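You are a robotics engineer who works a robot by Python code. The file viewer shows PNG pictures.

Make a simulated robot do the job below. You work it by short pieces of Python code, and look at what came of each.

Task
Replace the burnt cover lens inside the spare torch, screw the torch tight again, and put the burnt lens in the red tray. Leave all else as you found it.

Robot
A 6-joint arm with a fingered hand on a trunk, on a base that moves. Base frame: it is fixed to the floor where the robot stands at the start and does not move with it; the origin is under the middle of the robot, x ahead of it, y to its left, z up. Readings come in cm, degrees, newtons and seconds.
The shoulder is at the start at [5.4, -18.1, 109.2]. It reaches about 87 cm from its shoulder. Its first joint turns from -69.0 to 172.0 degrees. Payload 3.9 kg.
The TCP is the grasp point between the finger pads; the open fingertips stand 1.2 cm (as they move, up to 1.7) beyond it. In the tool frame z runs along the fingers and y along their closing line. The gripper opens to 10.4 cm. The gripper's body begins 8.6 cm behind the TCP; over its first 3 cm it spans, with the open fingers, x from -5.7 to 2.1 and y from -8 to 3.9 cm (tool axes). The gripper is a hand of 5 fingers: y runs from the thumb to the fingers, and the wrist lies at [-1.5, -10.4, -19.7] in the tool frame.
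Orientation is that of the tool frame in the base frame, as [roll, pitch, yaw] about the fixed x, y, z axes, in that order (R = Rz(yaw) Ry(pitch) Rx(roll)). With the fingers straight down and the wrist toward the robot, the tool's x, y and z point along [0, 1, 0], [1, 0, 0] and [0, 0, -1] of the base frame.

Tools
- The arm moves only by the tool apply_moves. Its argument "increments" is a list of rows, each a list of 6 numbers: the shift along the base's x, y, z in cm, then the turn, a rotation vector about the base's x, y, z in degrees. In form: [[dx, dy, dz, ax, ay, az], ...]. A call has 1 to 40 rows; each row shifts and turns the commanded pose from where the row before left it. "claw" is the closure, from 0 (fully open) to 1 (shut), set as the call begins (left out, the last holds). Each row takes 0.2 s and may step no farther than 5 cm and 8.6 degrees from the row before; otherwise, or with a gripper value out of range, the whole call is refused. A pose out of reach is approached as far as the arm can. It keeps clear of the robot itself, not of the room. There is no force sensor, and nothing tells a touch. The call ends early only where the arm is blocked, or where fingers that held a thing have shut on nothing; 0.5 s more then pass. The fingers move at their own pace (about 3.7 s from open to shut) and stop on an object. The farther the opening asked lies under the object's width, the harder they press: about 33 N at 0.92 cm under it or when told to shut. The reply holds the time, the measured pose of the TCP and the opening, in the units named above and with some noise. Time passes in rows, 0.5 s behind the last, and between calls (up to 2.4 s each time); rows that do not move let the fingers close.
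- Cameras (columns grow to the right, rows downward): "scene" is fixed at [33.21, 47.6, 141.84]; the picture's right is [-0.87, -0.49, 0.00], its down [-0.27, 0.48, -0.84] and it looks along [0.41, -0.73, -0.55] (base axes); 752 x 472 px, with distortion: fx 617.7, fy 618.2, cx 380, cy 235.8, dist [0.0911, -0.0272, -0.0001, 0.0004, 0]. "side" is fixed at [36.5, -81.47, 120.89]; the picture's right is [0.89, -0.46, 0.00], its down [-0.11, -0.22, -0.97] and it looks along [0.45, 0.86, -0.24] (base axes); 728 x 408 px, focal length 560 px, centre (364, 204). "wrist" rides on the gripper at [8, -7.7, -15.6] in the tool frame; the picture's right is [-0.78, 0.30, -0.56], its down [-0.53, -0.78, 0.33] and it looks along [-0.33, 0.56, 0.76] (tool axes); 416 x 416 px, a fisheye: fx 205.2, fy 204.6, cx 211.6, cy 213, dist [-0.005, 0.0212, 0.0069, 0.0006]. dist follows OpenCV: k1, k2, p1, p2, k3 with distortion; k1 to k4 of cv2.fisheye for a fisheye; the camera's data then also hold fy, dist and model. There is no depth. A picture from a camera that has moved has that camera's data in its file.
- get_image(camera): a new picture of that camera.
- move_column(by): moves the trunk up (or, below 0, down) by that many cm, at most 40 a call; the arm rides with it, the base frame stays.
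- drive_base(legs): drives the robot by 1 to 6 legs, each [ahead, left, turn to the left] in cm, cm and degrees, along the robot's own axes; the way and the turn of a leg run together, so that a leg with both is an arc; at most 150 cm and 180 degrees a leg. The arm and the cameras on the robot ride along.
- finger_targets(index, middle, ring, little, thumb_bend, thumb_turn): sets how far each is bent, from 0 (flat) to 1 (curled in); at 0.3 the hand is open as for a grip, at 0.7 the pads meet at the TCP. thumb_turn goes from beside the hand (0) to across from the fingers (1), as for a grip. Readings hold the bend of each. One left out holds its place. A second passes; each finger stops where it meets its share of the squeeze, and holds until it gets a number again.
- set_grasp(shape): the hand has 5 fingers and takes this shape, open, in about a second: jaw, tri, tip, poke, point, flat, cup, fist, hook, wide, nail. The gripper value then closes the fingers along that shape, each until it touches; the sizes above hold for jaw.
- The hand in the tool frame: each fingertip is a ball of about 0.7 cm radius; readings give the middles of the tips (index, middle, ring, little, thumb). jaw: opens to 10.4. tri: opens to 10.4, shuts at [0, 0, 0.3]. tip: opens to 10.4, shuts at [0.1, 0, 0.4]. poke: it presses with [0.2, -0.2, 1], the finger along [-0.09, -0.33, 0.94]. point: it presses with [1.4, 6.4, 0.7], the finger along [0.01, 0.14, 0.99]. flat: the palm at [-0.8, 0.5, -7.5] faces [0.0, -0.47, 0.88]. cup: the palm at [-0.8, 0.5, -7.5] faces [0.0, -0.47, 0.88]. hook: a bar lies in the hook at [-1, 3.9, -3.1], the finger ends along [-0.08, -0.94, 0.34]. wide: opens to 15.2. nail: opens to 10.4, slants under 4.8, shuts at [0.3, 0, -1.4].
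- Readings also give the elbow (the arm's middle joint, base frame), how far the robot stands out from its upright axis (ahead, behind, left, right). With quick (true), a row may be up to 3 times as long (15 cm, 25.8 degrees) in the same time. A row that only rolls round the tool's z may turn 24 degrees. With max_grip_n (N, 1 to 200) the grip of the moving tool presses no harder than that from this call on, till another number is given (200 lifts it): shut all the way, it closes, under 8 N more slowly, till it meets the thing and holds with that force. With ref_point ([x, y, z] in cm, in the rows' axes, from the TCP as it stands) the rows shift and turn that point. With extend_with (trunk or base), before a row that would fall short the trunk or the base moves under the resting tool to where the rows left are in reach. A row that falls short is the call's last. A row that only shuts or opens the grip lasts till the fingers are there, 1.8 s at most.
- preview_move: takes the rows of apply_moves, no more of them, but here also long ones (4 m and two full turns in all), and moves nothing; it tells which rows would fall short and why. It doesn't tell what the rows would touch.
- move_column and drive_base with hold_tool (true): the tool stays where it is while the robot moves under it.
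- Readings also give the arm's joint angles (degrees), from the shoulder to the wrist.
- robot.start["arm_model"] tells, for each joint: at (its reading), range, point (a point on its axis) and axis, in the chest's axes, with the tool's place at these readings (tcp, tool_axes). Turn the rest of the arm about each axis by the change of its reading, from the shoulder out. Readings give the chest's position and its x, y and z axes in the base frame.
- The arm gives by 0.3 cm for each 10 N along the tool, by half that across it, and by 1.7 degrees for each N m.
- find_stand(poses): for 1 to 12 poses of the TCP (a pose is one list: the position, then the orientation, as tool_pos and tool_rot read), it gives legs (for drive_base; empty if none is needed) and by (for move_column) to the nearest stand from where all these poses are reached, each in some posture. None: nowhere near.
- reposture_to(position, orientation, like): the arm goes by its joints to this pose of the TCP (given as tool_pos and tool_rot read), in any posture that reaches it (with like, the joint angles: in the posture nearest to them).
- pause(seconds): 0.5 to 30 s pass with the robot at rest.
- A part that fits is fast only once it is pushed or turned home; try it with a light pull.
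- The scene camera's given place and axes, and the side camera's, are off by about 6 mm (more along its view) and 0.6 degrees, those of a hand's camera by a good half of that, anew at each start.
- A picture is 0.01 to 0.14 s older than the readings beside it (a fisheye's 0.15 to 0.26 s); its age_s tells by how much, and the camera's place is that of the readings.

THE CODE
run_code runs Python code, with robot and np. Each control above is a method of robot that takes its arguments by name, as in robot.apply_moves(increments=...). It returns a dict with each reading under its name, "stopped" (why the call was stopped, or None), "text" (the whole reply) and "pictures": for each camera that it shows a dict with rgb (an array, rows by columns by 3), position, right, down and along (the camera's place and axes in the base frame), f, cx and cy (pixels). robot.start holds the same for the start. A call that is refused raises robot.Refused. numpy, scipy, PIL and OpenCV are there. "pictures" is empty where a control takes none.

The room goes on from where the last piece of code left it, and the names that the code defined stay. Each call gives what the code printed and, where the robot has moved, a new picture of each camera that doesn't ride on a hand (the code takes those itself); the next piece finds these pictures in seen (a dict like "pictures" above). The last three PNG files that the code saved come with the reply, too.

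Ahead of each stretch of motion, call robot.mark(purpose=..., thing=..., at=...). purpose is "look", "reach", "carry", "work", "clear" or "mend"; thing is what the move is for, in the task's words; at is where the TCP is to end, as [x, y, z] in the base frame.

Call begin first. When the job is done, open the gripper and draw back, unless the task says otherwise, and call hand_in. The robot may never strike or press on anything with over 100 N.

Request:
begin()

```text
The code runs in /workdir/runs/start0.
clock: 0.0
tool_pos: [45.64, -37.28, 106.34]
tool_rot: [179.8, -0.2, 90.1]
opening: 10.33
shape: jaw
bend: [0.3, 0.3, 0.3, 0.3, 0.3, 0.97]
fingertips: [[0.61, 5.75, 0.28], [-1.1, 5.92, 0.39], [-2.78, 5.91, -0.03], [-4.28, 5.81, -1.96], [0.06, -5.99, 0.28]]
joint angles: [56.5, 58.4, 0.0, 125.6, 69.1, -115.9, 33.5]
elbow: [20.3, -46.19, 99.7]
trunk travel left (down, up): [-20.5, 25.3]
robot x, y, heading: [0.28, -0.15, 0.1]
stands out: [53.3, 28.4, 28.4, 54.7]
chest position: [1.7, -0.35, 109.84]
chest axes: [[0.9858, 0.0006, -0.1681], [0.0, 1.0, 0.0036], [0.1681, -0.0035, 0.9858]]
at 0 s; pictures: scene, side
```

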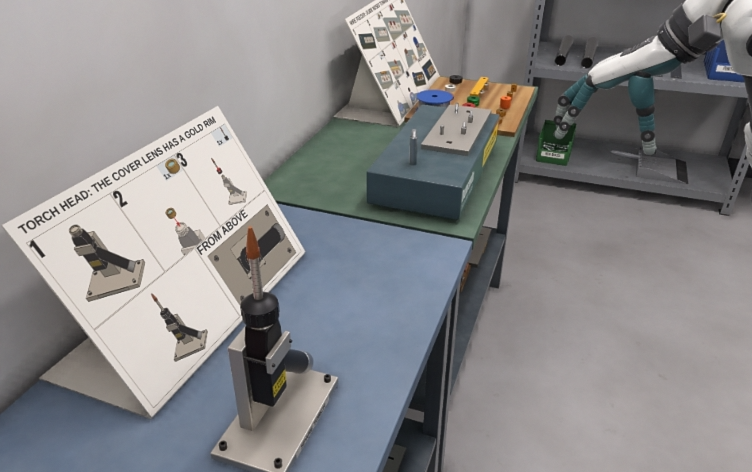

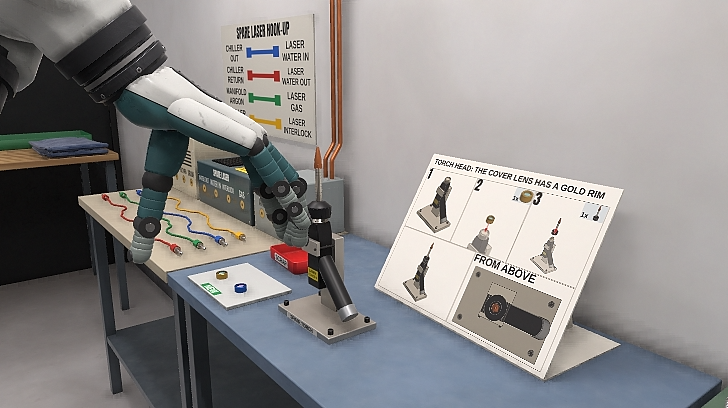

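```python
from PIL import Image
import cv2
print(robot.start.keys())
print(robot.start['text'])
print(robot.start['arm_model'])
S=robot.start['pictures']
for k in S:
    print(k,{a:b for a,b in S[k].items() if a!='rgb'})
def crop(p,box,s,name):
    im=Image.fromarray(p['rgb'] if isinstance(p,dict) else p).crop(box)
    im=im.resize((int(im.width*s),int(im.height*s)),Image.LANCZOS); im.save(name)
crop(S['side'],(170,130,400,360),4,'a.png')
crop(S['side'],(370,140,640,390),4,'b.png')
crop(S['scene'],(0,90,350,472),3,'c.png')
```

```text
dict_keys(['stopped', 'text', 'clock', 'tool_pos', 'tool_rot', 'opening', 'shape', 'bend', 'fingertips', 'joint angles', 'elbow', 'trunk travel left (down, up)', 'robot x, y, heading', 'stands out', 'chest position', 'chest axes', 'pictures', 'arm_model'])
clock: 0.0
tool_pos: [45.64, -37.28, 106.34]
tool_rot: [179.8, -0.2, 90.1]
opening: 10.33
shape: jaw
bend: [0.3, 0.3, 0.3, 0.3, 0.3, 0.97]
fingertips: [[0.61, 5.75, 0.28], [-1.1, 5.92, 0.39], [-2.78, 5.91, -0.03], [-4.28, 5.81, -1.96], [0.06, -5.99, 0.28]]
joint angles: [56.5, 58.4, 0.0, 125.6, 69.1, -115.9, 33.5]
elbow: [20.3, -46.19, 99.7]
trunk travel left (down, up): [-20.5, 25.3]
robot x, y, heading: [0.28, -0.15, 0.1]
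stands out: [53.3, 28.4, 28.4, 54.7]
chest position: [1.7, -0.35, 109.84]
chest axes: [[0.9858, 0.0006, -0.1681], [0.0, 1.0, 0.0036], [0.1681, -0.0035, 0.9858]]
{'at': [56.54, 58.45, 0.0, 125.64, 69.15, -115.94, 33.48], 'range': [[-66.0, 170.0], [-23.0, 147.0], [0.0, 0.0], [2.0, 144.0], [-164.0, 164.0], [-115.0, 115.0], [-172.0, 172.0]], 'point': [[3.79, -10.77, 0.12], [3.79, -17.74, 0.15], [8.12, -26.21, -2.68], [19.88, -45.97, -6.78], [23.76, -43.2, 2.17], [30.06, -38.04, 22.08], [34.08, -38.05, 18.32]], 'axis': [[-0.0006, -1.0, 0.0035], [-0.55, -0.0026, -0.8352], [0.0, 0.0, 0.0], [-0.712, -0.5212, 0.4705], [0.1926, 0.4994, 0.8447], [0.3776, -0.8322, 0.406], [0.7302, -0.002, -0.6832]], 'slides': [False, False, False, False, False, False, False], 'tcp': [43.74, -36.6, 4.44], 'tool_axes': [[-0.0008, 1.0, -0.0038], [0.9851, 0.0015, 0.172], [0.172, -0.0036, -0.9851]]}
scene {'position': array([ 33.21,  47.6 , 141.84]), 'right': array([-0.873 , -0.4878,  0.    ]), 'down': array([-0.2669,  0.4777, -0.837 ]), 'along': array([ 0.4083, -0.7307, -0.5472]), 'f': 617.7, 'cx': 380.0, 'cy': 235.8, 'fy': 618.2, 'dist': array([ 0.0911, -0.0272, -0.0001,  0.0004,  0.    ]), 'model': 'radial', 'age_s': 0.04}
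wrist {'position': array([ 38.  , -29.37, 122.08]), 'right': array([ 0.2953, -0.7777,  0.555 ]), 'down': array([-0.7753, -0.5345, -0.3365]), 'along': array([ 0.5584, -0.3309, -0.7608]), 'f': 205.2, 'cx': 211.6, 'cy': 213.0, 'fy': 204.6, 'dist': array([-0.005 ,  0.0212,  0.0069,  0.0006]), 'model': 'fisheye', 'age_s': 0.213}
side {'position': array([ 36.5 , -81.47, 120.89]), 'right': array([ 0.8878, -0.4603,  0.    ]), 'down': array([-0.1117, -0.2154, -0.9701]), 'along': array([ 0.4465,  0.8612, -0.2426]), 'f': 560.5, 'cx': 364.0, 'cy': 204.0, 'age_s': 0.026}
at 0 s; pictures: a.png, b.png, c.png
```

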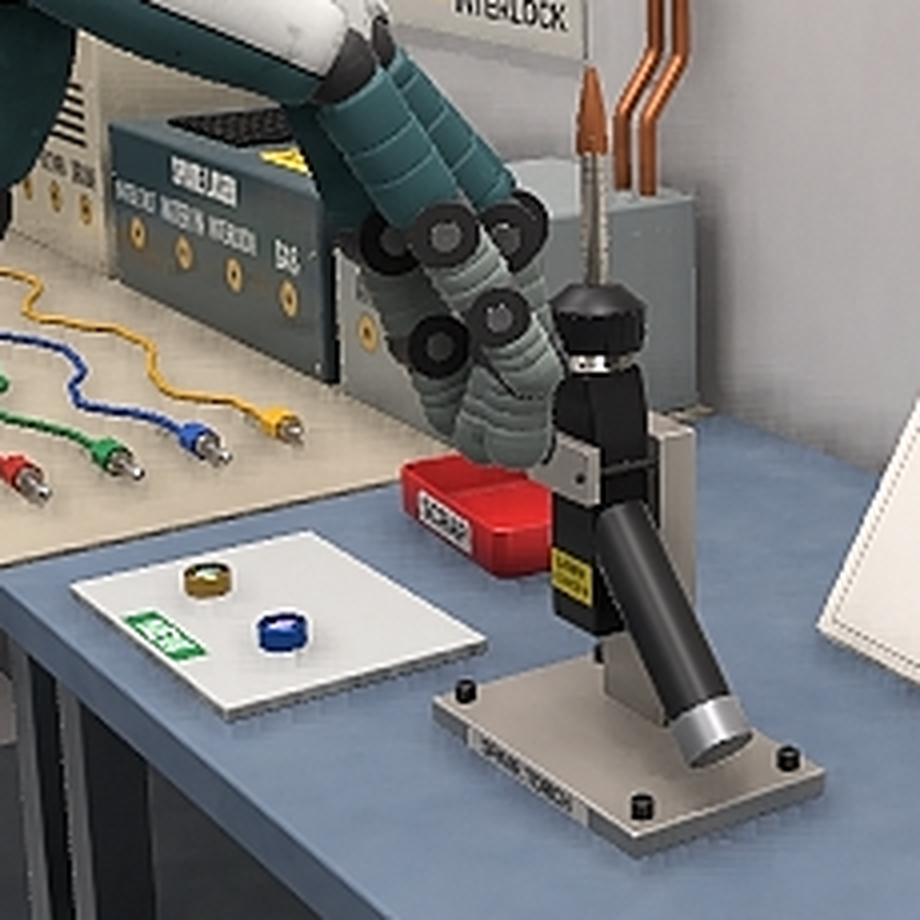

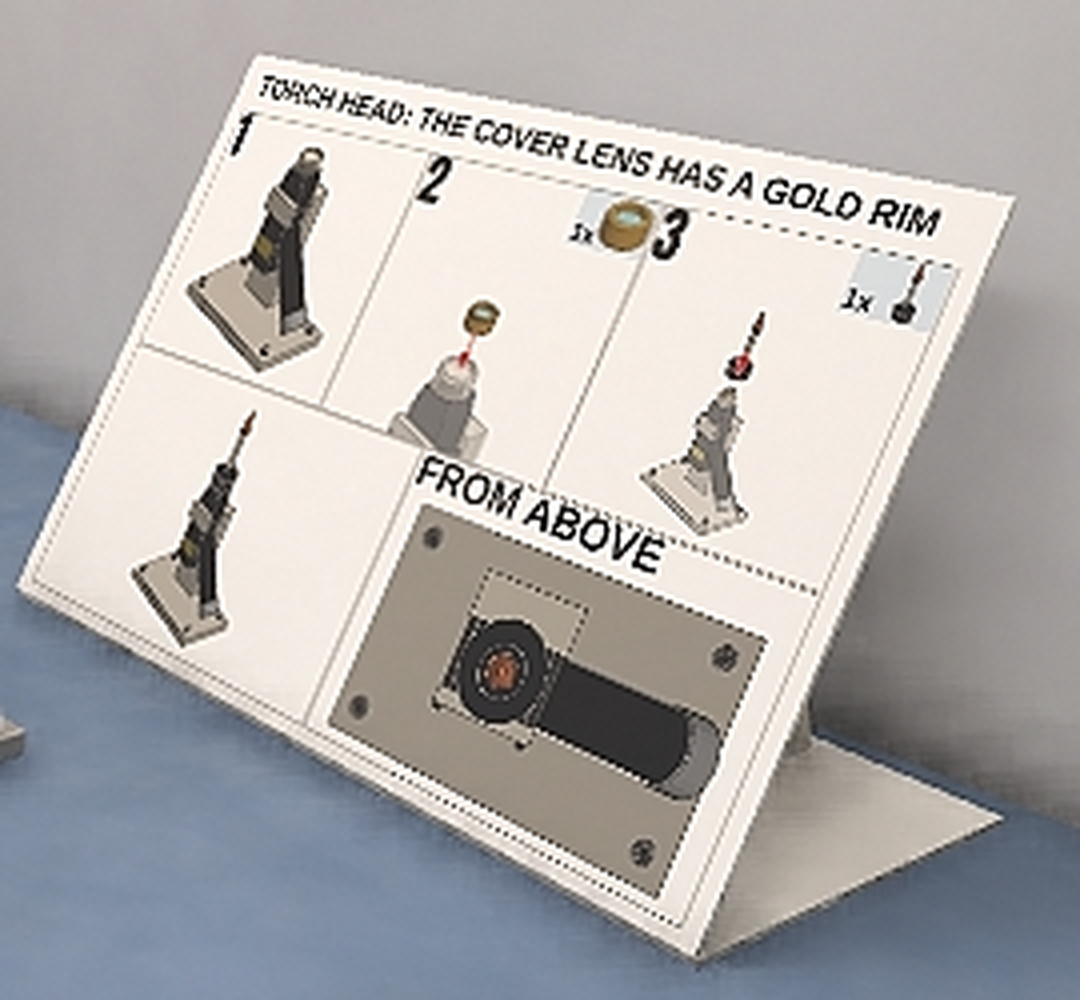

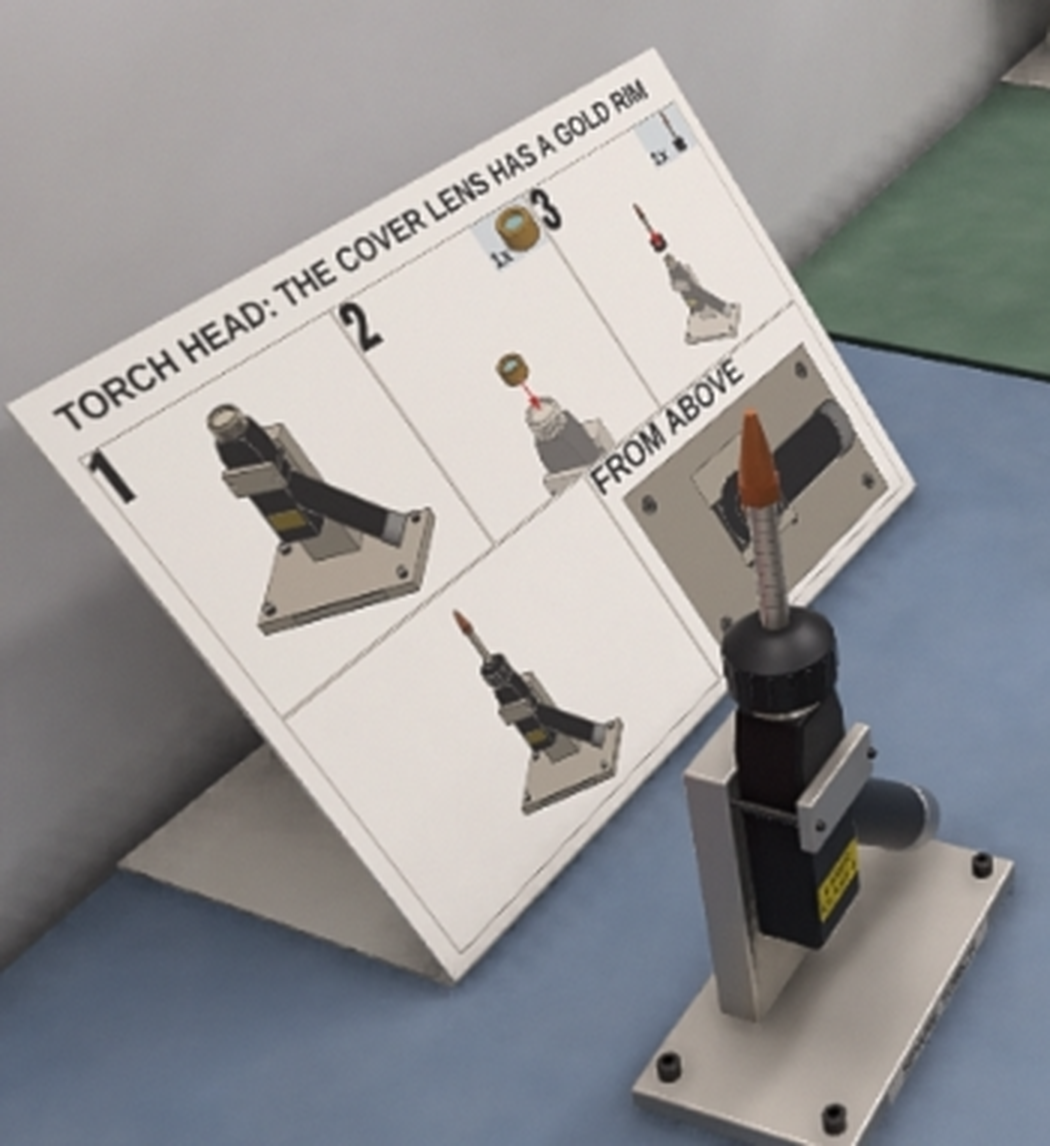

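```python
from scipy.spatial.transform import Rotation as Rot
from scipy.optimize import least_squares
np.set_printoptions(precision=2,suppress=True,linewidth=150)
def Kof(p): return np.array([[p['f'],0,p['cx']],[0,p.get('fy',p['f']),p['cy']],[0,0,1.]])
def Rc(p): return np.array([p['right'],p['down'],p['along']],float)
def ray(p,uv):
    uv=np.array(uv,float).reshape(1,1,2)
    m=p.get('model')
    if m=='fisheye': n=cv2.fisheye.undistortPoints(uv,Kof(p),np.array(p['dist'],float)).ravel()
    elif m=='radial': n=cv2.undistortPoints(uv,Kof(p),np.array(p['dist'],float)).ravel()
    else: n=(uv.ravel()-[p['cx'],p['cy']])/p['f']
    d=Rc(p).T@np.array([n[0],n[1],1]); return np.array(p['position'],float),d/np.linalg.norm(d)
def proj(p,X):
    X=np.atleast_2d(np.array(X,float)); c=(X-p['position'])@Rc(p).T
    m=p.get('model')
    if m=='fisheye':
        r=np.hypot(c[:,0],c[:,1]); th=np.arctan2(r,c[:,2]); k=p['dist']
        td=th*(1+k[0]*th**2+k[1]*th**4+k[2]*th**6+k[3]*th**8)
        n=c[:,:2]*(td/np.maximum(r,1e-9))[:,None]
        return n*[p['f'],p['fy']]+[p['cx'],p['cy']]
    d=np.array(p['dist'],float) if m=='radial' else np.zeros(5)
    return cv2.projectPoints(c,np.zeros(3),np.zeros(3),Kof(p),d)[0].reshape(-1,2)
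def tri(*obs):
    A=np.zeros((3,3));b=np.zeros(3);rs=[ray(p,uv) for p,uv in obs]
    for o,d in rs:
        M=np.eye(3)-np.outer(d,d);A+=M;b+=M@o
    X=np.linalg.solve(A,b)
    return X,[round(float(np.linalg.norm(np.cross(X-o,d))),2) for o,d in rs]
def onz(p,uv,z):
    o,d=ray(p,uv); return o+d*(z-o[2])/d[2]
def avg(cam,n=8):
    ps=[robot.get_image(camera=cam)['pictures'][cam] for i in range(n)]
    p=dict(ps[-1]); p['rgb']=np.mean([q['rgb'].astype(float) for q in ps],0).round().astype(np.uint8)
    p['position']=np.mean([q['position'] for q in ps],0)
    for k in ('right','down','along'): p[k]=np.mean([q[k] for q in ps],0)
    return p
r=robot.get_image(camera='wrist'); print(r['text'])
sc=S['scene'];sd=S['side']
def c_(x,y): return (x/3-.5,90+y/3-.5)
def a_(x,y): return (170+x/4-.5,130+y/4-.5)
for n,u,v in [('tip',c_(751,410),a_(591,67)),('conebase',c_(760,497),a_(593,151)),('tubebase',c_(774,622),a_(598,285)),('boltFL',c_(833,1112),a_(465,684)),('boltFR',c_(982,858),a_(642,800)),('boltBL',c_(668,1062),a_(601,648)),('cornerFR',c_(1014,860),a_(637,836)),('cardBL',c_(455,982),a_(817,628))]:
    print(n,tri((sc,u),(sd,v)))
crop(S['wrist'],(0,0,416,416),2,'a.png')
```

```text
taken
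tip (array([ 72.59,   5.79, 107.07]), [0.41, 0.41])
conebase (array([ 72.62,   5.94, 103.43]), [0.44, 0.44])
tubebase (array([72.74,  5.98, 97.57]), [0.41, 0.41])
boltFL (array([67.94, 11.34, 77.96]), [0.29, 0.29])
boltFR (array([70.42, -3.15, 77.88]), [0.36, 0.36])
boltBL (array([75.39, 12.61, 77.85]), [0.24, 0.24])
cornerFR (array([69.56, -4.47, 77.03]), [0.4, 0.4])
cardBL (array([87.48, 12.96, 76.41]), [0.28, 0.28])
at 0 s; pictures: a.png
```

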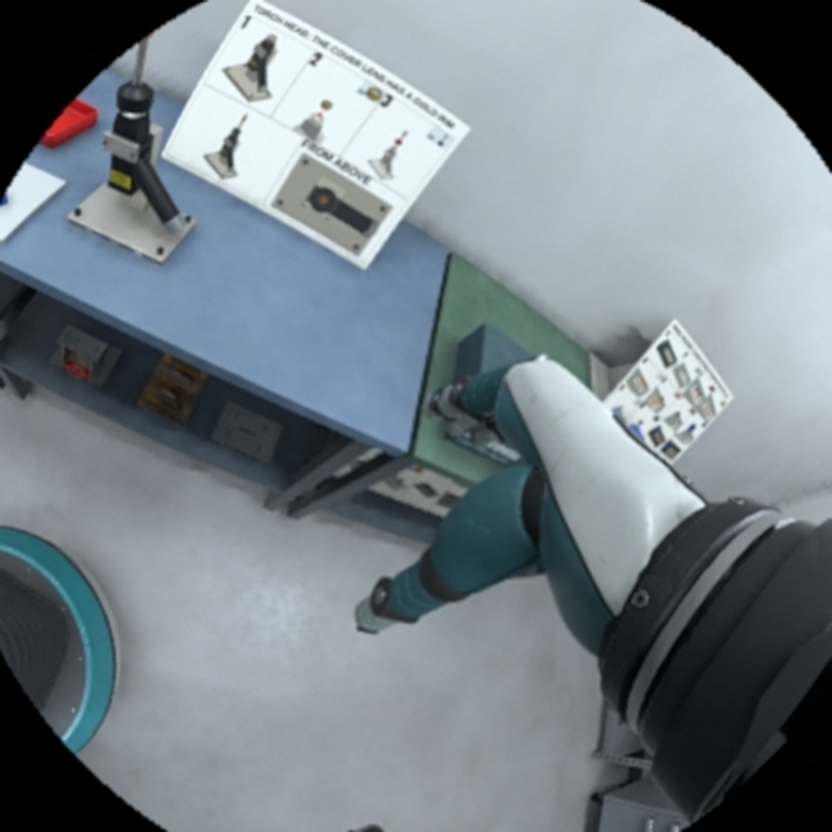

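```python
sc=avg('scene');sd=avg('side');w0=avg('wrist')
from PIL import ImageDraw
def zoom(p,box,s,name=None,pts=None,gamma=1.0,grid=10,lines=None):
    a=(255*(p['rgb']/255.)**gamma).astype(np.uint8)
    im=Image.fromarray(a).crop(box); im=im.resize((int(im.width*s),int(im.height*s)),Image.BICUBIC)
    d=ImageDraw.Draw(im)
    T=lambda u,v:((u-box[0]+.5)*s,(v-box[1]+.5)*s)
    if grid:
        for u in range(-(-box[0]//grid)*grid,box[2],grid):
            x,_=T(u,0); d.line([x,0,x,8],fill=(255,255,0)); d.text((x+2,8),str(u),fill=(255,255,0))
        for v in range(-(-box[1]//grid)*grid,box[3],grid):
            _,y=T(0,v); d.line([0,y,8,y],fill=(255,255,0)); d.text((10,y-5),str(v),fill=(255,255,0))
    if pts is not None:
        for u,v in pts:
            x,y=T(u,v); d.ellipse([x-1.5,y-1.5,x+1.5,y+1.5],fill=(0,255,0))
    if lines is not None:
        for L in lines: d.line([T(u,v) for u,v in L],fill=(255,0,255))
    if name: im.save(name)
    return im
zoom(sd,(295,185,345,235),20,'a.png',gamma=.6,grid=5)
zoom(sc,(230,280,290,340),16,'b.png',gamma=.6,grid=5)
zoom(sd,(180,235,320,320),8,'c.png')
print(robot.pause.__doc__)
```

```text
None
at 0 s; pictures: a.png, b.png, c.png
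```

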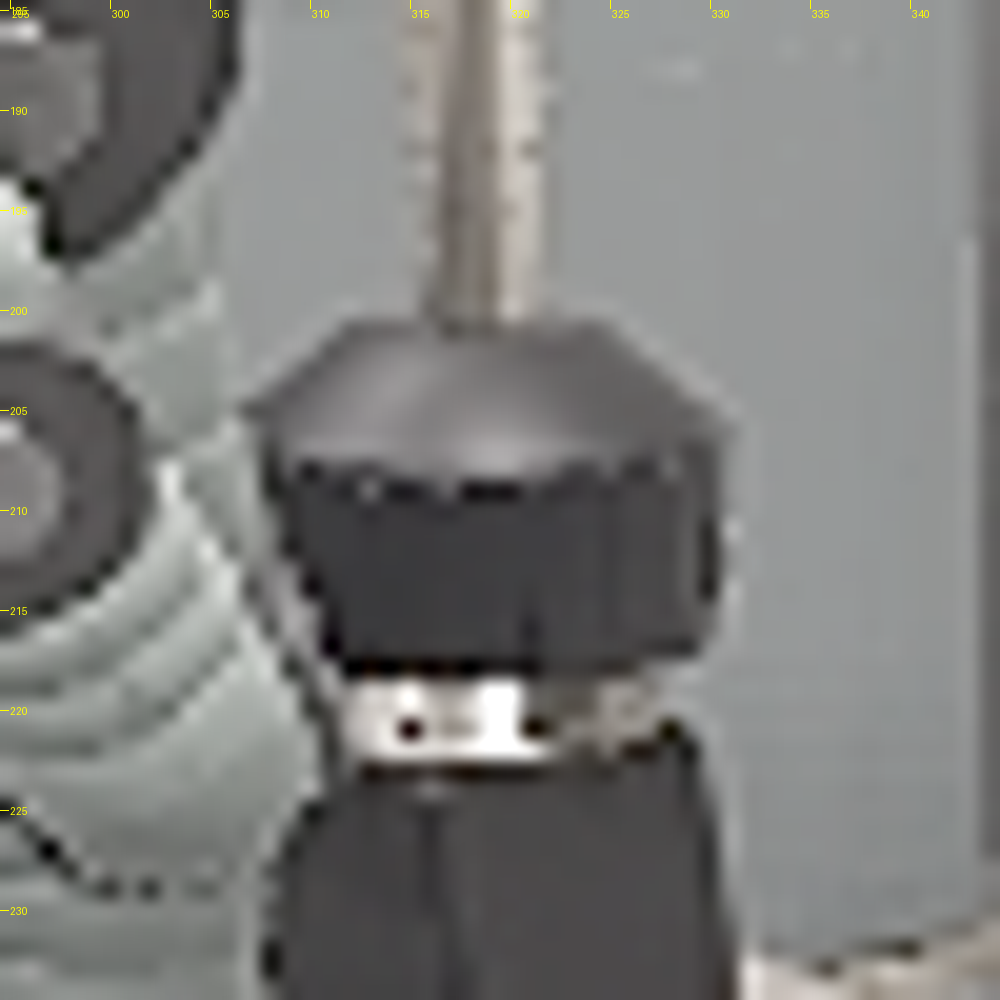

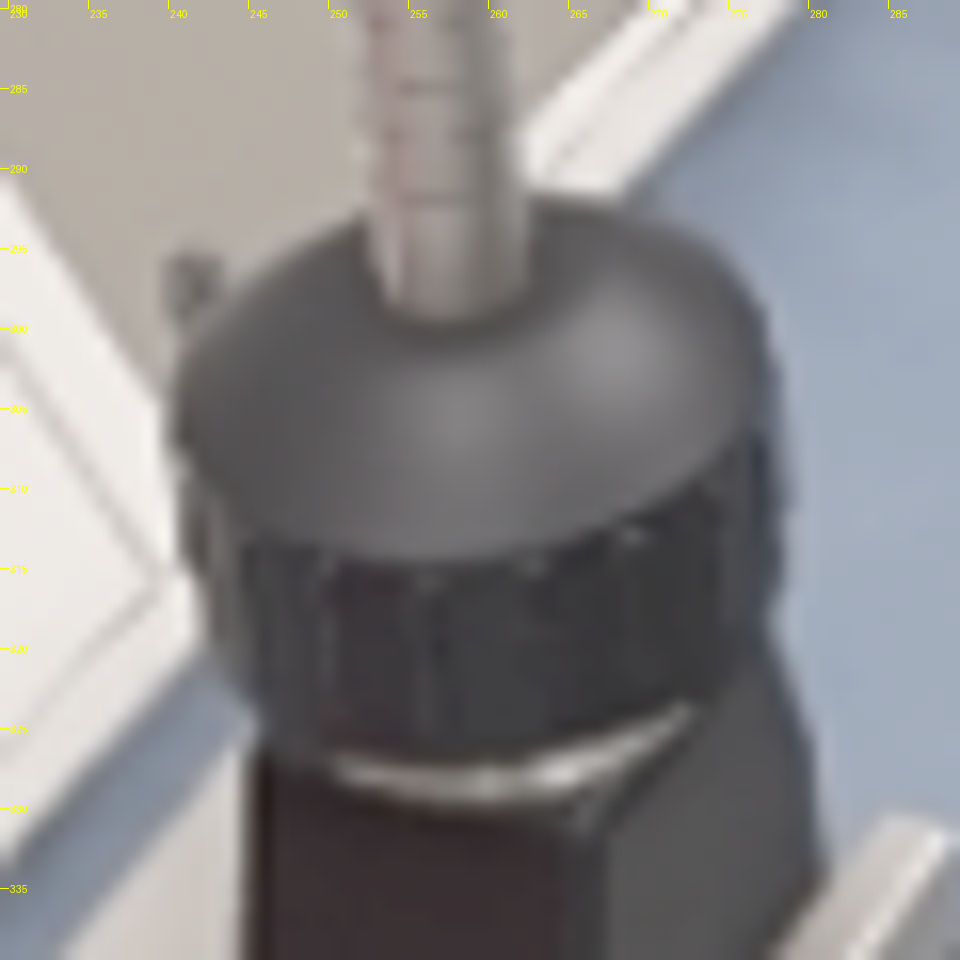

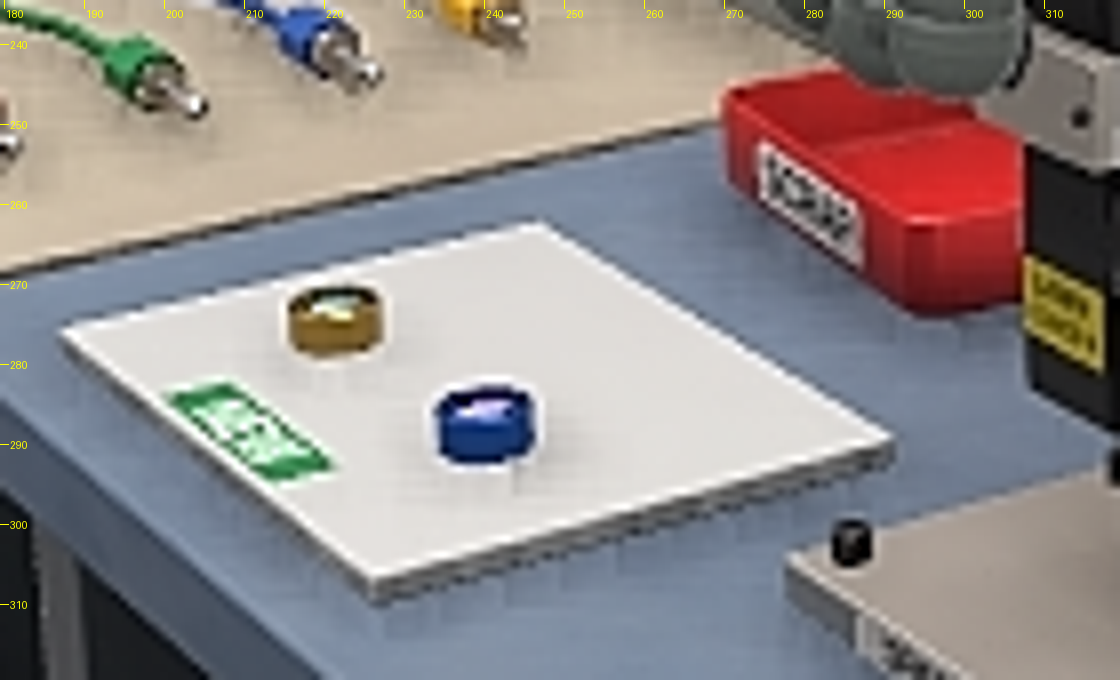

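```python
zt=76.0
print('table edge scene',[onz(sc,u,zt) for u in [(471,240),(381,468),(278,203)]])
print('table edge side',[onz(sd,u,zt) for u in [(166,273),(319,406),(350,233),(722,380)]])
print('mat',[onz(sd,u,zt+.5) for u in [(187,276),(246.5,262.3),(291,289),(226,307)]])
print('gold',onz(sd,(221.4,276.8),zt+.5),'blue',onz(sd,(240.1,290),zt+.5))
print('tray',[onz(sd,u,zt) for u in [(270,257),(294,273.5),(307,272)]])
print('base',[onz(sd,u,zt+1) for u in [(278,305),(329,338.5),(375.5,322.5)]])
print('card',tri((sc,(218,105.5)),(sd,(623,188.5))),tri((sc,(2,224)),(sd,(434,153.5))),tri((sc,(304.5,252)),(sd,(543.5,379))))
ax=np.array([72.7,5.95])
def zon(p,uv,ax):
    o,d=ray(p,uv); t=np.dot(ax-o[:2],d[:2])/np.dot(d[:2],d[:2]); return o+t*d
for v in (146,200.5,205.3,215.3,220.5): print(v,zon(sd,(318.7,v),ax))
print(np.linalg.norm(zon(sd,(306.6,205.3),ax)-zon(sd,(330.8,205.3),ax)))
print(np.linalg.norm(onz(sd,(215.4,276.8),zt+.5)-onz(sd,(227.4,276.8),zt+.5)))
zoom(w0,(0,0,140,150),7,'a.png')
zoom(sc,(530,0,752,180),5,'b.png',gamma=.7)
zoom(sd,(0,0,340,280),3,'c.png',gamma=.7,grid=20)
```

```text
table edge scene [array([ 66.33, -47.57,  76.  ]), array([56.84,  5.07, 76.  ]), array([107.34, -40.85,  76.  ])]
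table edge side [array([51.27, 42.19, 76.  ]), array([ 61.89, -19.27,  76.  ]), array([100.67,  50.62,  76.  ]), array([116.77, -40.49,  76.  ])]
mat [array([54.85, 36.86, 76.5 ]), array([68.65, 39.39, 76.5 ]), array([72.26, 19.73, 76.5 ]), array([58.37, 17.14, 76.5 ])]
gold [61.32 32.98 76.5 ] blue [62.93 23.98 76.5 ]
tray [array([75.04, 41.79, 76.  ]), array([76.3 , 28.87, 76.  ]), array([79.19, 28.41, 76.  ])]
base [array([67.01, 12.43, 77.  ]), array([70.13, -4.08, 77.  ]), array([79.74, -2.43, 77.  ])]
card (array([107.07, -27.53, 102.62]), [0.55, 0.55]) (array([102.4 ,  14.3 , 102.65]), [0.22, 0.22]) (array([ 92.58, -28.94,  76.19]), [0.59, 0.59])
146 [ 73.11   5.78 107.41]
200.5 [72.94  5.85 97.93]
205.3 [72.92  5.86 97.08]
215.3 [72.89  5.87 95.28]
220.5 [72.87  5.88 94.34]
4.183617852399861
2.578392050862079
at 0 s; pictures: a.png, b.png, c.png
```

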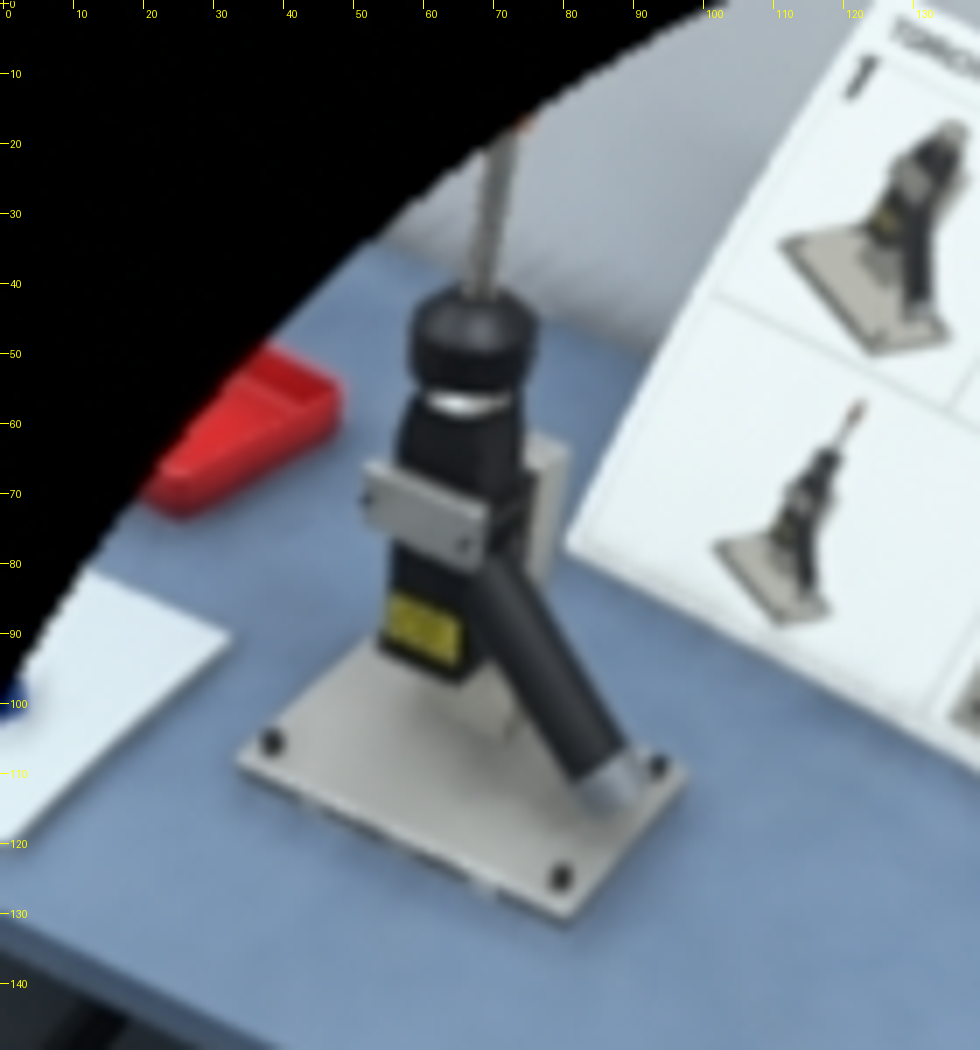

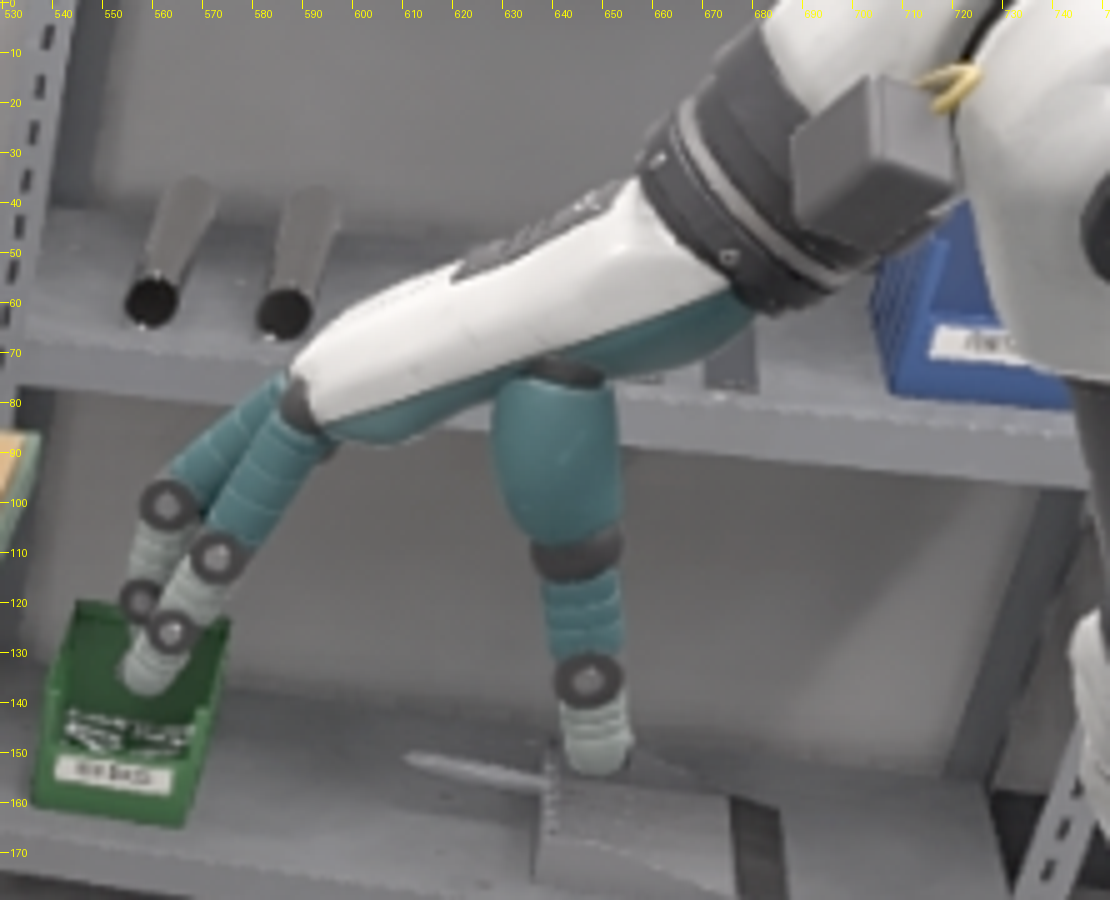

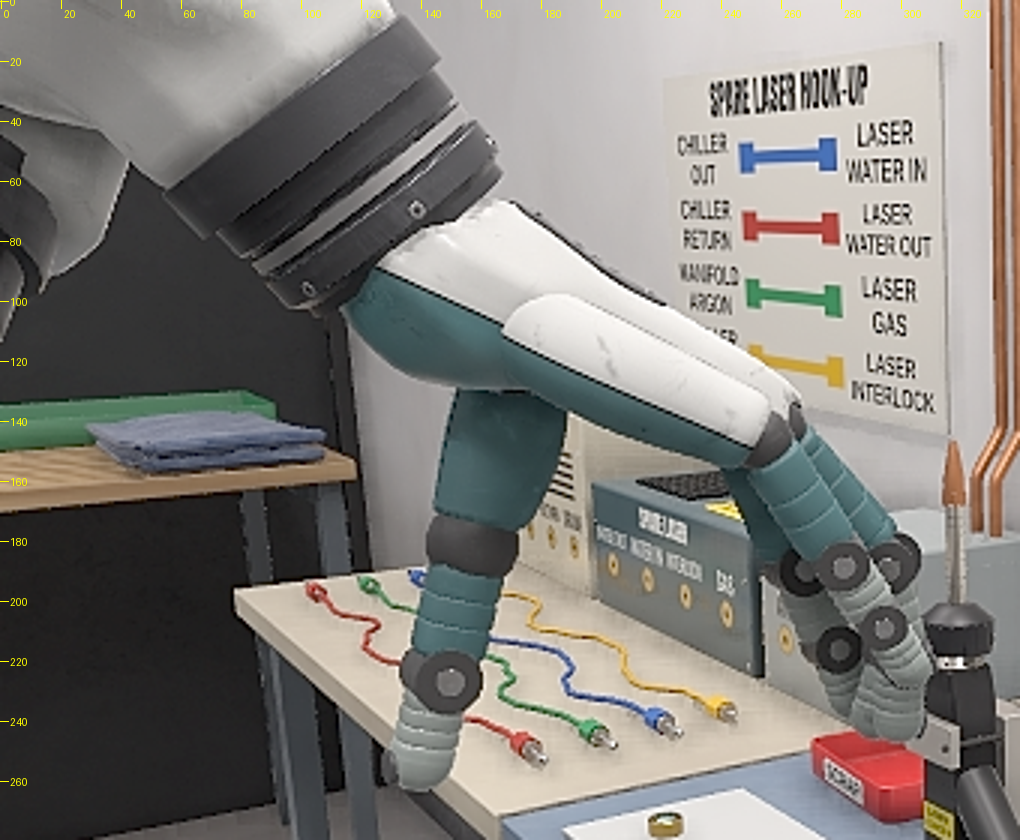

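```python
AM=robot.start['arm_model']
q0=np.array(AM['at']);PT=np.array(AM['point']);AX=np.array(AM['axis']);RG=np.array(AM['range'])
def fk(q):
    R=np.eye(3);t=np.zeros(3);pts=[]
    for i in range(7):
        pts.append(R@PT[i]+t)
        if i==2: continue
        Ri=Rot.from_rotvec(AX[i]/np.linalg.norm(AX[i])*np.radians(q[i]-q0[i])).as_matrix()
        t=t+R@(PT[i]-Ri@PT[i]);R=R@Ri
    return R@np.array(AM['tcp'])+t,R@np.array(AM['tool_axes']).T,np.array(pts)
idx=[0,1,3,4,5,6]
def ik(p,R,chest,qs):
    cp,cR=chest; pl=cR.T@(p-cp);Rl=cR.T@R
    def f(x):
        q=np.zeros(7);q[idx]=x;a,b,_=fk(q)
        return np.r_[a-pl,20*Rot.from_matrix(b@Rl.T).as_rotvec()]
    s=least_squares(f,np.array(qs)[idx],method='lm');q=np.zeros(7);q[idx]=s.x
    return q,np.linalg.norm(s.fun)
def marg(q): return np.min(np.minimum(q-RG[:,0],RG[:,1]-q)[idx])
def Rz(a): return Rot.from_euler('z',a,degrees=True).as_matrix()
def Rg(psi,t=25):
    t=np.radians(t); return Rz(psi)@np.array([[0,np.cos(t),np.sin(t)],[1,0,0],[0,np.sin(t),-np.cos(t)]]).T
def chest_at(x,y,h,dz,pitch=9.7):
    return np.array([x,y,109.84+dz])+Rz(h)@np.array([1.5,0,0]),Rz(h)@Rot.from_euler('y',pitch,degrees=True).as_matrix()
P=np.array([72.7,5.9,96.8])
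def sweep(ch,P=P,t=25,show=False):
    qc,e=ik(P,Rg(0,t),ch,[50,50,0,90,60,-70,30]);out={0:qc};lim=[]
    if e>.1 or marg(qc)<2: return None
    for sg in(-1,1):
        q=qc;last=0
        for a in range(10,260,10):
            q,e=ik(P,Rg(sg*a,t),ch,q)
            if e>.1 or marg(q)<3: break
            last=sg*a;out[last]=q
        lim.append(last)
    if show:
        for a in sorted(out):
            if a%20==0: print(a,out[a],'elbow',ch[1]@fk(out[a])[2][3]+ch[0])
    return lim
n=np.array([np.cos(np.radians(10)),np.sin(np.radians(10))]);l=np.array([-n[1],n[0]])
for dz in(0,12,24):
  for back in(48,53):
    for left in(8,18,28):
        b=P[:2]-back*n+left*l
        print(dz,back,left,b,sweep(chest_at(b[0],b[1],10,dz)))
eul=lambda R:Rot.from_matrix(R).as_euler('xyz',degrees=True)
print(robot.find_stand(poses=[list(P)+list(eul(Rg(a))) for a in(-140,-90,-45,0,45,90,140)])['text'])
```

```text
0 48 8 [24.04  5.44] None
0 48 18 [22.3  15.29] None
0 48 28 [20.57 25.14] [-20, 20]
0 53 8 [19.12  4.58] None
0 53 18 [17.38 14.42] None
0 53 28 [15.64 24.27] [-10, 40]
12 48 8 [24.04  5.44] None
12 48 18 [22.3  15.29] [-30, 60]
12 48 28 [20.57 25.14] [-40, 20]
12 53 8 [19.12  4.58] None
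12 53 18 [17.38 14.42] [-30, 50]
12 53 28 [15.64 24.27] [-100, 60]
24 48 8 [24.04  5.44] None
24 48 18 [22.3  15.29] [-30, 70]
24 48 28 [20.57 25.14] None
24 53 8 [19.12  4.58] [0, 70]
24 53 18 [17.38 14.42] [-40, 70]
24 53 28 [15.64 24.27] [-120, 70]
legs: None
by: None
at 0 s; pictures: scene, side
```

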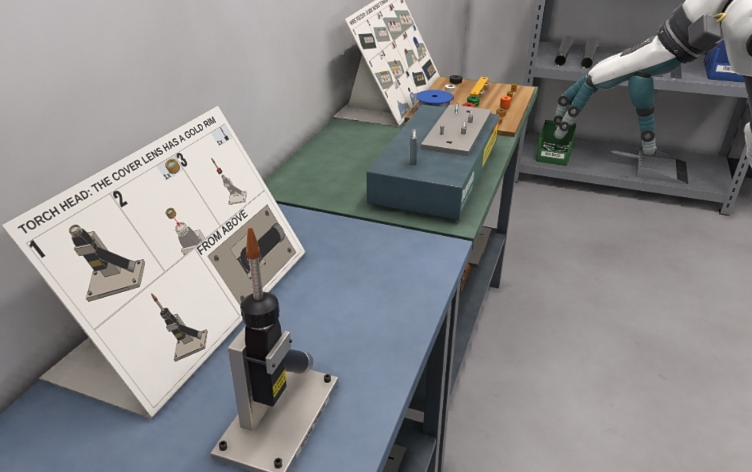

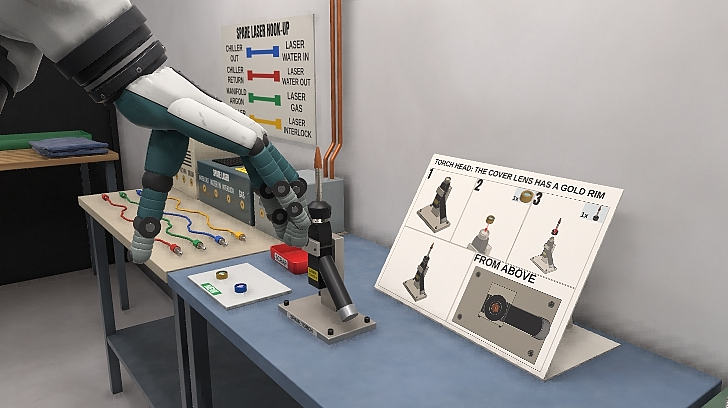

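```python
def sweep2(ch,P=P,t=25,step=10):
    qc,e=ik(P,Rg(0,t),ch,[50,50,0,90,60,-70,30]);out={0:(qc,e)}
    for sg in(-1,1):
        q=qc
        for a in range(step,200,step):
            q,e=ik(P,Rg(sg*a,t),ch,q); out[sg*a]=(q,e)
            if e>.5: break
    return out
for dz,back,left in[(24,53,28),(24,53,18),(12,53,28)]:
    b=P[:2]-back*n+left*l;ch=chest_at(b[0],b[1],10,dz);o=sweep2(ch)
    print(dz,back,left)
    for a in sorted(o):
        if a%20==0: q,e=o[a];print(a,q,round(e,2),round(marg(q)),'elbow',ch[1]@fk(q)[2][3]+ch[0])
```

```text
24 53 28
-180 [  66.7    -3.29    0.     28.36  -15.72 -127.08  197.12] 0.0 -25 elbow [ 52.5   14.63 117.91]
-160 [  55.71   -6.69    0.     46.2   -33.74 -126.75  172.63] 0.0 -12 elbow [ 48.61  15.91 112.7 ]
-140 [  46.09   -9.34    0.     61.14  -47.75 -119.62  149.31] 0.0 -5 elbow [ 44.47  16.71 108.86]
-120 [  37.11  -11.14    0.     75.13  -54.97 -108.68  128.57] 0.0 6 elbow [ 40.19  16.98 105.91]
-100 [ 29.1  -11.54   0.    87.83 -54.54 -96.64 109.51] 0.0 11 elbow [ 36.2   16.5  103.76]
-80 [ 22.64  -9.5    0.    98.73 -46.19 -86.5   90.93] 0.0 13 elbow [ 33.09  14.77 102.21]
-60 [ 17.99  -3.87   0.   107.36 -30.47 -80.47  73.33] 0.0 19 elbow [ 31.19  11.15 101.11]
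-40 [ 14.92   5.88   0.   112.93  -9.44 -77.44  58.82] 0.0 29 elbow [ 30.45   5.31 100.86]
-20 [ 13.52  18.11   0.   114.33  14.07 -73.73  46.2 ] 0.0 30 elbow [ 30.76  -1.63 102.21]
0 [ 15.23  28.51   0.   110.95  37.67 -70.59  29.58] 0.0 33 elbow [ 32.4   -6.92 104.75]
20 [ 21.39  33.15   0.   102.83  57.67 -74.48   7.53] 0.0 41 elbow [ 35.52  -8.71 106.9 ]
40 [ 31.13  31.87   0.    90.69  68.49 -86.63 -14.78] 0.0 28 elbow [ 39.85  -7.3  108.36]
60 [  42.42   27.29    0.     75.79   69.1  -101.74  -35.45] 0.0 13 elbow [ 44.72  -4.1  110.3 ]
80 [  54.22   21.44    0.     58.15   60.99 -114.56  -57.09] 0.0 0 elbow [ 49.42  -0.13 113.57]
100 [  68.12   15.2     0.     33.18   44.24 -119.6   -83.55] 0.0 -5 elbow [ 53.77   4.12 119.25]
120 [  76.4    10.02    0.     16.87   28.22 -119.07 -106.06] 0.89 -4 elbow [ 55.56   7.42 123.28]
24 53 18
-180 [  68.63  -12.63    0.     24.7   -13.06 -127.51  207.99] 0.0 -36 elbow [ 53.17  10.02 119.27]
-160 [  57.93  -16.73    0.     40.63  -34.04 -128.2   182.95] 0.0 -13 elbow [ 49.26  11.64 114.48]
-140 [  47.9   -20.24    0.     54.78  -52.34 -121.41  158.  ] 0.0 -6 elbow [ 44.92  12.81 110.79]
-120 [  38.09  -23.33    0.     68.74  -64.15 -109.43  135.68] 0.0 0 elbow [ 40.24  13.66 108.02]
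-100 [ 29.08 -25.68   0.    81.92 -68.06 -94.91 115.31] 0.0 -3 elbow [ 35.73  14.11 106.18]
-80 [ 21.9  -26.36   0.    93.59 -63.33 -81.5   94.51] 0.0 -3 elbow [ 32.2   13.85 104.96]
-60 [ 17.52 -24.07   0.   103.38 -49.63 -73.62  71.95] 0.0 -1 elbow [ 30.33  12.29 103.79]
-40 [ 15.88 -17.54   0.   110.88 -29.25 -73.59  50.8 ] 0.0 5 elbow [ 30.25   8.7  102.28]
-20 [ 16.09  -6.98   0.   114.94  -6.05 -77.64  35.5 ] 0.0 16 elbow [ 31.54   2.88 101.03]
0 [ 18.     4.75   0.   114.53  17.5  -80.63  23.51] 0.0 28 elbow [ 33.79  -3.59 101.17]
20 [ 22.48  13.43   0.   109.32  38.48 -83.78   9.16] 0.0 31 elbow [ 36.93  -8.06 102.66]
40 [ 29.78  16.69   0.    99.79  53.16 -91.16  -8.39] 0.0 24 elbow [ 40.84  -9.2  104.66]
60 [  38.84   15.39    0.     87.06   59.31 -102.42  -26.83] 0.0 13 elbow [ 45.1   -7.71 107.  ]
80 [  48.52   11.55    0.     72.05   57.25 -114.03  -46.03] 0.0 1 elbow [ 49.15  -4.8  110.03]
100 [  58.34    6.61    0.     54.69   47.9  -122.47  -67.53] 0.0 -7 elbow [ 52.59  -1.31 113.93]
120 [  69.08    1.4     0.     32.73   32.93 -124.03  -92.08] 0.0 -9 elbow [ 55.35   2.23 119.13]
140 [  77.16   -3.5     0.     14.53   17.99 -120.71 -114.12] 0.46 -6 elbow [ 56.48   5.32 123.5 ]
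12 53 28
-180 [  69.09   -3.34    0.     45.22  -22.08 -145.37  188.32] 0.0 -30 elbow [ 53.1   14.77 107.14]
-160 [  61.51   -6.65    0.     56.9   -42.61 -140.07  159.19] 0.0 -25 elbow [ 50.54  16.24 103.41]
-140 [  53.73   -9.43    0.     70.13  -56.05 -130.82  134.29] 0.0 -16 elbow [47.47 17.3  99.98]
-120 [  46.27  -11.67    0.     83.64  -61.42 -119.57  113.38] 0.0 -5 elbow [44.17 18.   97.12]
-100 [  39.72  -12.61    0.     96.35  -59.05 -108.9    94.55] 0.0 6 elbow [41.17 18.   94.89]
-80 [  34.66  -10.79    0.    107.56  -48.99 -101.82   76.88] 0.0 12 elbow [39.07 16.58 93.15]
-60 [  31.05   -4.49    0.    116.69  -31.47 -100.03   62.44] 0.0 15 elbow [38.09 12.75 91.73]
-40 [  27.88    7.46    0.    122.99   -7.22 -100.04   54.93] 0.0 15 elbow [37.6   5.66 91.14]
-20 [ 24.64  24.05   0.   124.96  20.68 -93.94  51.94] 0.0 19 elbow [36.83 -3.8  92.99]
0 [ 24.22  37.77   0.   121.11  45.65 -84.06  41.29] 0.0 23 elbow [ 36.79 -10.68  96.86]
20 [ 29.54  41.74   0.   112.33  64.97 -84.05  20.7 ] 0.0 31 elbow [ 38.8  -12.11  99.23]
40 [ 38.81  38.34   0.   100.25  75.61 -95.16  -0.9 ] 0.0 20 elbow [ 42.52  -9.92 100.22]
60 [  49.11   32.1     0.     86.49   77.63 -110.38  -20.21] 0.0 5 elbow [ 46.8   -6.17 101.68]
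80 [  59.01   25.23    0.     71.98   72.55 -124.9   -39.33] 0.0 -10 elbow [ 50.66  -1.95 104.19]
100 [  67.95   18.31    0.     57.02   60.25 -136.05  -61.57] 0.0 -21 elbow [ 53.6    2.35 107.44]
120 [  75.43   11.64    0.     41.98   40.93 -141.61  -88.73] 0.0 -27 elbow [ 55.39   6.45 110.83]
140 [  78.96    5.85    0.     32.53   20.48 -143.14 -116.01] 0.0 -28 elbow [ 55.87   9.9  112.55]
160 [  75.65    0.87    0.     36.01    0.63 -145.68 -142.15] 0.0 -31 elbow [ 54.97  12.65 110.65]
180 [  69.09   -3.34    0.     45.22  -22.08 -145.37 -171.68] 0.0 -30 elbow [ 53.1   14.77 107.14]
at 0 s; pictures: none, as the robot has not moved
```

```python
def best_psi(Pt,ch,t=0,psis=range(-30,121,15)):
    res=[]
    for a in psis:
        q,e=ik(np.array(Pt,float),Rg(a,t),ch,[30,0,0,70,20,-70,0])
        if e<.05 and marg(q)>3 and q[3]>15: res.append((a,round(marg(q)),round(q[1])))
    return res
import time;t0=time.time()
for pitch in (9.7,0):
 for dz in(16,22):
  for back,left,h in[(50,32,10),(50,38,10),(47,38,10),(47,44,10),(48,36,0),(50,28,20),(48,44,0)]:
    b=P[:2]-back*n+left*l;ch=chest_at(b[0],b[1],h,dz,pitch)
    print(pitch,dz,back,left,h,b,sweep(ch),'\n    lens',best_psi([61.3,33,78],ch,psis=(0,30,60)),'tray',best_psi([80,35,79],ch,psis=(0,30,60)))
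print(time.time()-t0)
```

```text
9.7 16 50 32 10 [17.9  28.73] [-100, 60] 
    lens [] tray [(30, 5, -18), (60, 11, -12)]
9.7 16 50 38 10 [16.86 34.64] [-50, 0] 
    lens [(60, 11, -12)] tray [(0, 6, -17), (30, 12, -11), (60, 19, -4)]
9.7 16 47 38 10 [19.82 35.16] None 
    lens [(60, 10, -13)] tray [(0, 4, -19), (30, 11, -12), (60, 18, -5)]
9.7 16 47 44 10 [18.77 41.07] None 
    lens [(30, 13, -10), (60, 26, 3)] tray [(0, 12, -11), (30, 20, -3), (60, 26, 3)]
9.7 16 48 36 0 [19.18 33.02] [-120, 50] 
    lens [] tray [(60, 5, -18)]
9.7 16 50 28 20 [18.6  24.79] None 
    lens [] tray [(0, 5, -18), (30, 10, -13), (60, 18, -5)]
9.7 16 48 44 0 [17.79 40.9 ] [-120, 50] 
    lens [(60, 11, -12)] tray [(30, 9, -14), (60, 15, -8)]
9.7 22 50 32 10 [17.9  28.73] [-120, 70] 
    lens [] tray [(30, 7, -16), (60, 13, -10)]
9.7 22 50 38 10 [16.86 34.64] [-120, 60] 
    lens [(30, 4, -19), (60, 14, -9)] tray [(0, 8, -15), (30, 13, -10), (60, 19, -4)]
9.7 22 47 38 10 [19.82 35.16] [-110, 70] 
    lens [(60, 13, -10)] tray [(0, 6, -17), (30, 12, -11), (60, 19, -4)]
9.7 22 47 44 10 [18.77 41.07] None 
    lens [(0, 4, -19), (30, 15, -8), (60, 25, 2)] tray [(0, 13, -10), (30, 20, -3), (60, 26, 3)]
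9.7 22 48 36 0 [19.18 33.02] [-130, 60] 
    lens [] tray [(60, 7, -16)]
9.7 22 50 28 20 [18.6  24.79] None 
    lens [(60, 6, -17)] tray [(0, 7, -16), (30, 12, -11), (60, 18, -5)]
9.7 22 48 44 0 [17.79 40.9 ] [-130, 60] 
    lens [(30, 5, -18), (60, 13, -10)] tray [(0, 5, -18), (30, 10, -13), (60, 16, -7)]
0 16 50 32 10 [17.9  28.73] [-110, 60] 
    lens [] tray [(30, 5, -18), (60, 12, -11)]
0 16 50 38 10 [16.86 34.64] [-50, 0] 
    lens [(60, 12, -11)] tray [(0, 6, -17), (30, 12, -11), (60, 19, -4)]
0 16 47 38 10 [19.82 35.16] None 
    lens [(60, 10, -13)] tray [(0, 4, -19), (30, 11, -12), (60, 18, -5)]
0 16 47 44 10 [18.77 41.07] None 
    lens [(30, 13, -10), (60, 26, 3)] tray [(0, 12, -11), (30, 20, -3), (60, 26, 3)]
0 16 48 36 0 [19.18 33.02] [-120, 50] 
    lens [] tray [(60, 6, -17)]
0 16 50 28 20 [18.6  24.79] None 
    lens [] tray [(0, 5, -18), (30, 11, -12), (60, 18, -5)]
0 16 48 44 0 [17.79 40.9 ] [-120, 50] 
    lens [(60, 11, -12)] tray [(30, 9, -14), (60, 15, -8)]
0 22 50 32 10 [17.9  28.73] None 
    lens [(60, 3, -20)] tray [(30, 7, -16), (60, 13, -10)]
0 22 50 38 10 [16.86 34.64] [-120, 70] 
    lens [(30, 4, -19), (60, 14, -9)] tray [(0, 8, -15), (30, 13, -10), (60, 19, -4)]
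0 22 47 38 10 [19.82 35.16] [-110, 70] 
    lens [(60, 13, -10)] tray [(0, 7, -16), (30, 13, -10), (60, 19, -4)]
0 22 47 44 10 [18.77 41.07] [0, 60] 
    lens [(0, 5, -18), (30, 15, -8), (60, 25, 2)] tray [(0, 14, -9), (30, 20, -3), (60, 26, 3)]
0 22 48 36 0 [19.18 33.02] [-130, 60] 
    lens [] tray [(60, 7, -16)]
0 22 50 28 20 [18.6  24.79] None 
    lens [(60, 6, -17)] tray [(0, 7, -16), (30, 12, -11), (60, 18, -5)]
0 22 48 44 0 [17.79 40.9 ] [-130, 60] 
    lens [(30, 5, -18), (60, 13, -10)] tray [(0, 5, -18), (30, 10, -13), (60, 16, -7)]
5.079801082611084
at 0 s; pictures: none, as the robot has not moved
```

```python
def pose(r): return np.array(r['tool_pos'],float),Rot.from_euler('xyz',r['tool_rot'],degrees=True).as_matrix()
W={'w0':w0}; PS={'w0':pose(robot.start)}
robot.mark(purpose='reach',thing='spare torch',at=[68,6,128])
r=robot.move_column(by=22); print(r['text'])
PS['w1']=pose(r)
g=[robot.get_image(camera='wrist') for i in range(4)]
print(g[0].keys()); print([ (x['pictures']['wrist']['position'],x['pictures']['wrist']['along']*100) for x in g])
W['w1']=avg('wrist',6); crop(W['w1'],(0,0,416,416),2,'a.png')
```

```text
clock: 3.1
tool_pos: [41.58, -37.57, 135.05]
tool_rot: [171.4, -0.2, 90.1]
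opening: 10.33
shape: jaw
bend: [0.3, 0.3, 0.3, 0.3, 0.3, 0.97]
fingertips: [[0.61, 5.75, 0.28], [-1.1, 5.92, 0.39], [-2.78, 5.91, -0.03], [-4.28, 5.81, -1.96], [0.06, -5.99, 0.28]]
joint angles: [55.3, 57.3, 0.0, 125.3, 67.9, -116.2, 32.8]
elbow: [17.51, -46.09, 124.56]
trunk travel left (down, up): [-42.5, 3.3]
robot x, y, heading: [0.28, -0.15, 0.1]
stands out: [48.9, 28.4, 28.4, 54.5]
chest position: [-2.91, -0.56, 132.26]
chest axes: [[1.0, 0.0, -0.004], [0.0, 1.0, 0.0038], [0.004, -0.0038, 1.0]]
the hand was carried 4.1 cm aside
dict_keys(['stopped', 'text', 'taken', 'pictures'])
[(array([ 31.63, -29.45, 149.51]), array([ 66.4 , -32.96, -67.12])), (array([ 31.63, -29.45, 149.51]), array([ 66.4 , -32.96, -67.12])), (array([ 31.63, -29.45, 149.51]), array([ 66.4 , -32.96, -67.12])), (array([ 31.63, -29.45, 149.51]), array([ 66.4 , -32.96, -67.12]))]
at 3 s; pictures: scene, side, a.png
```

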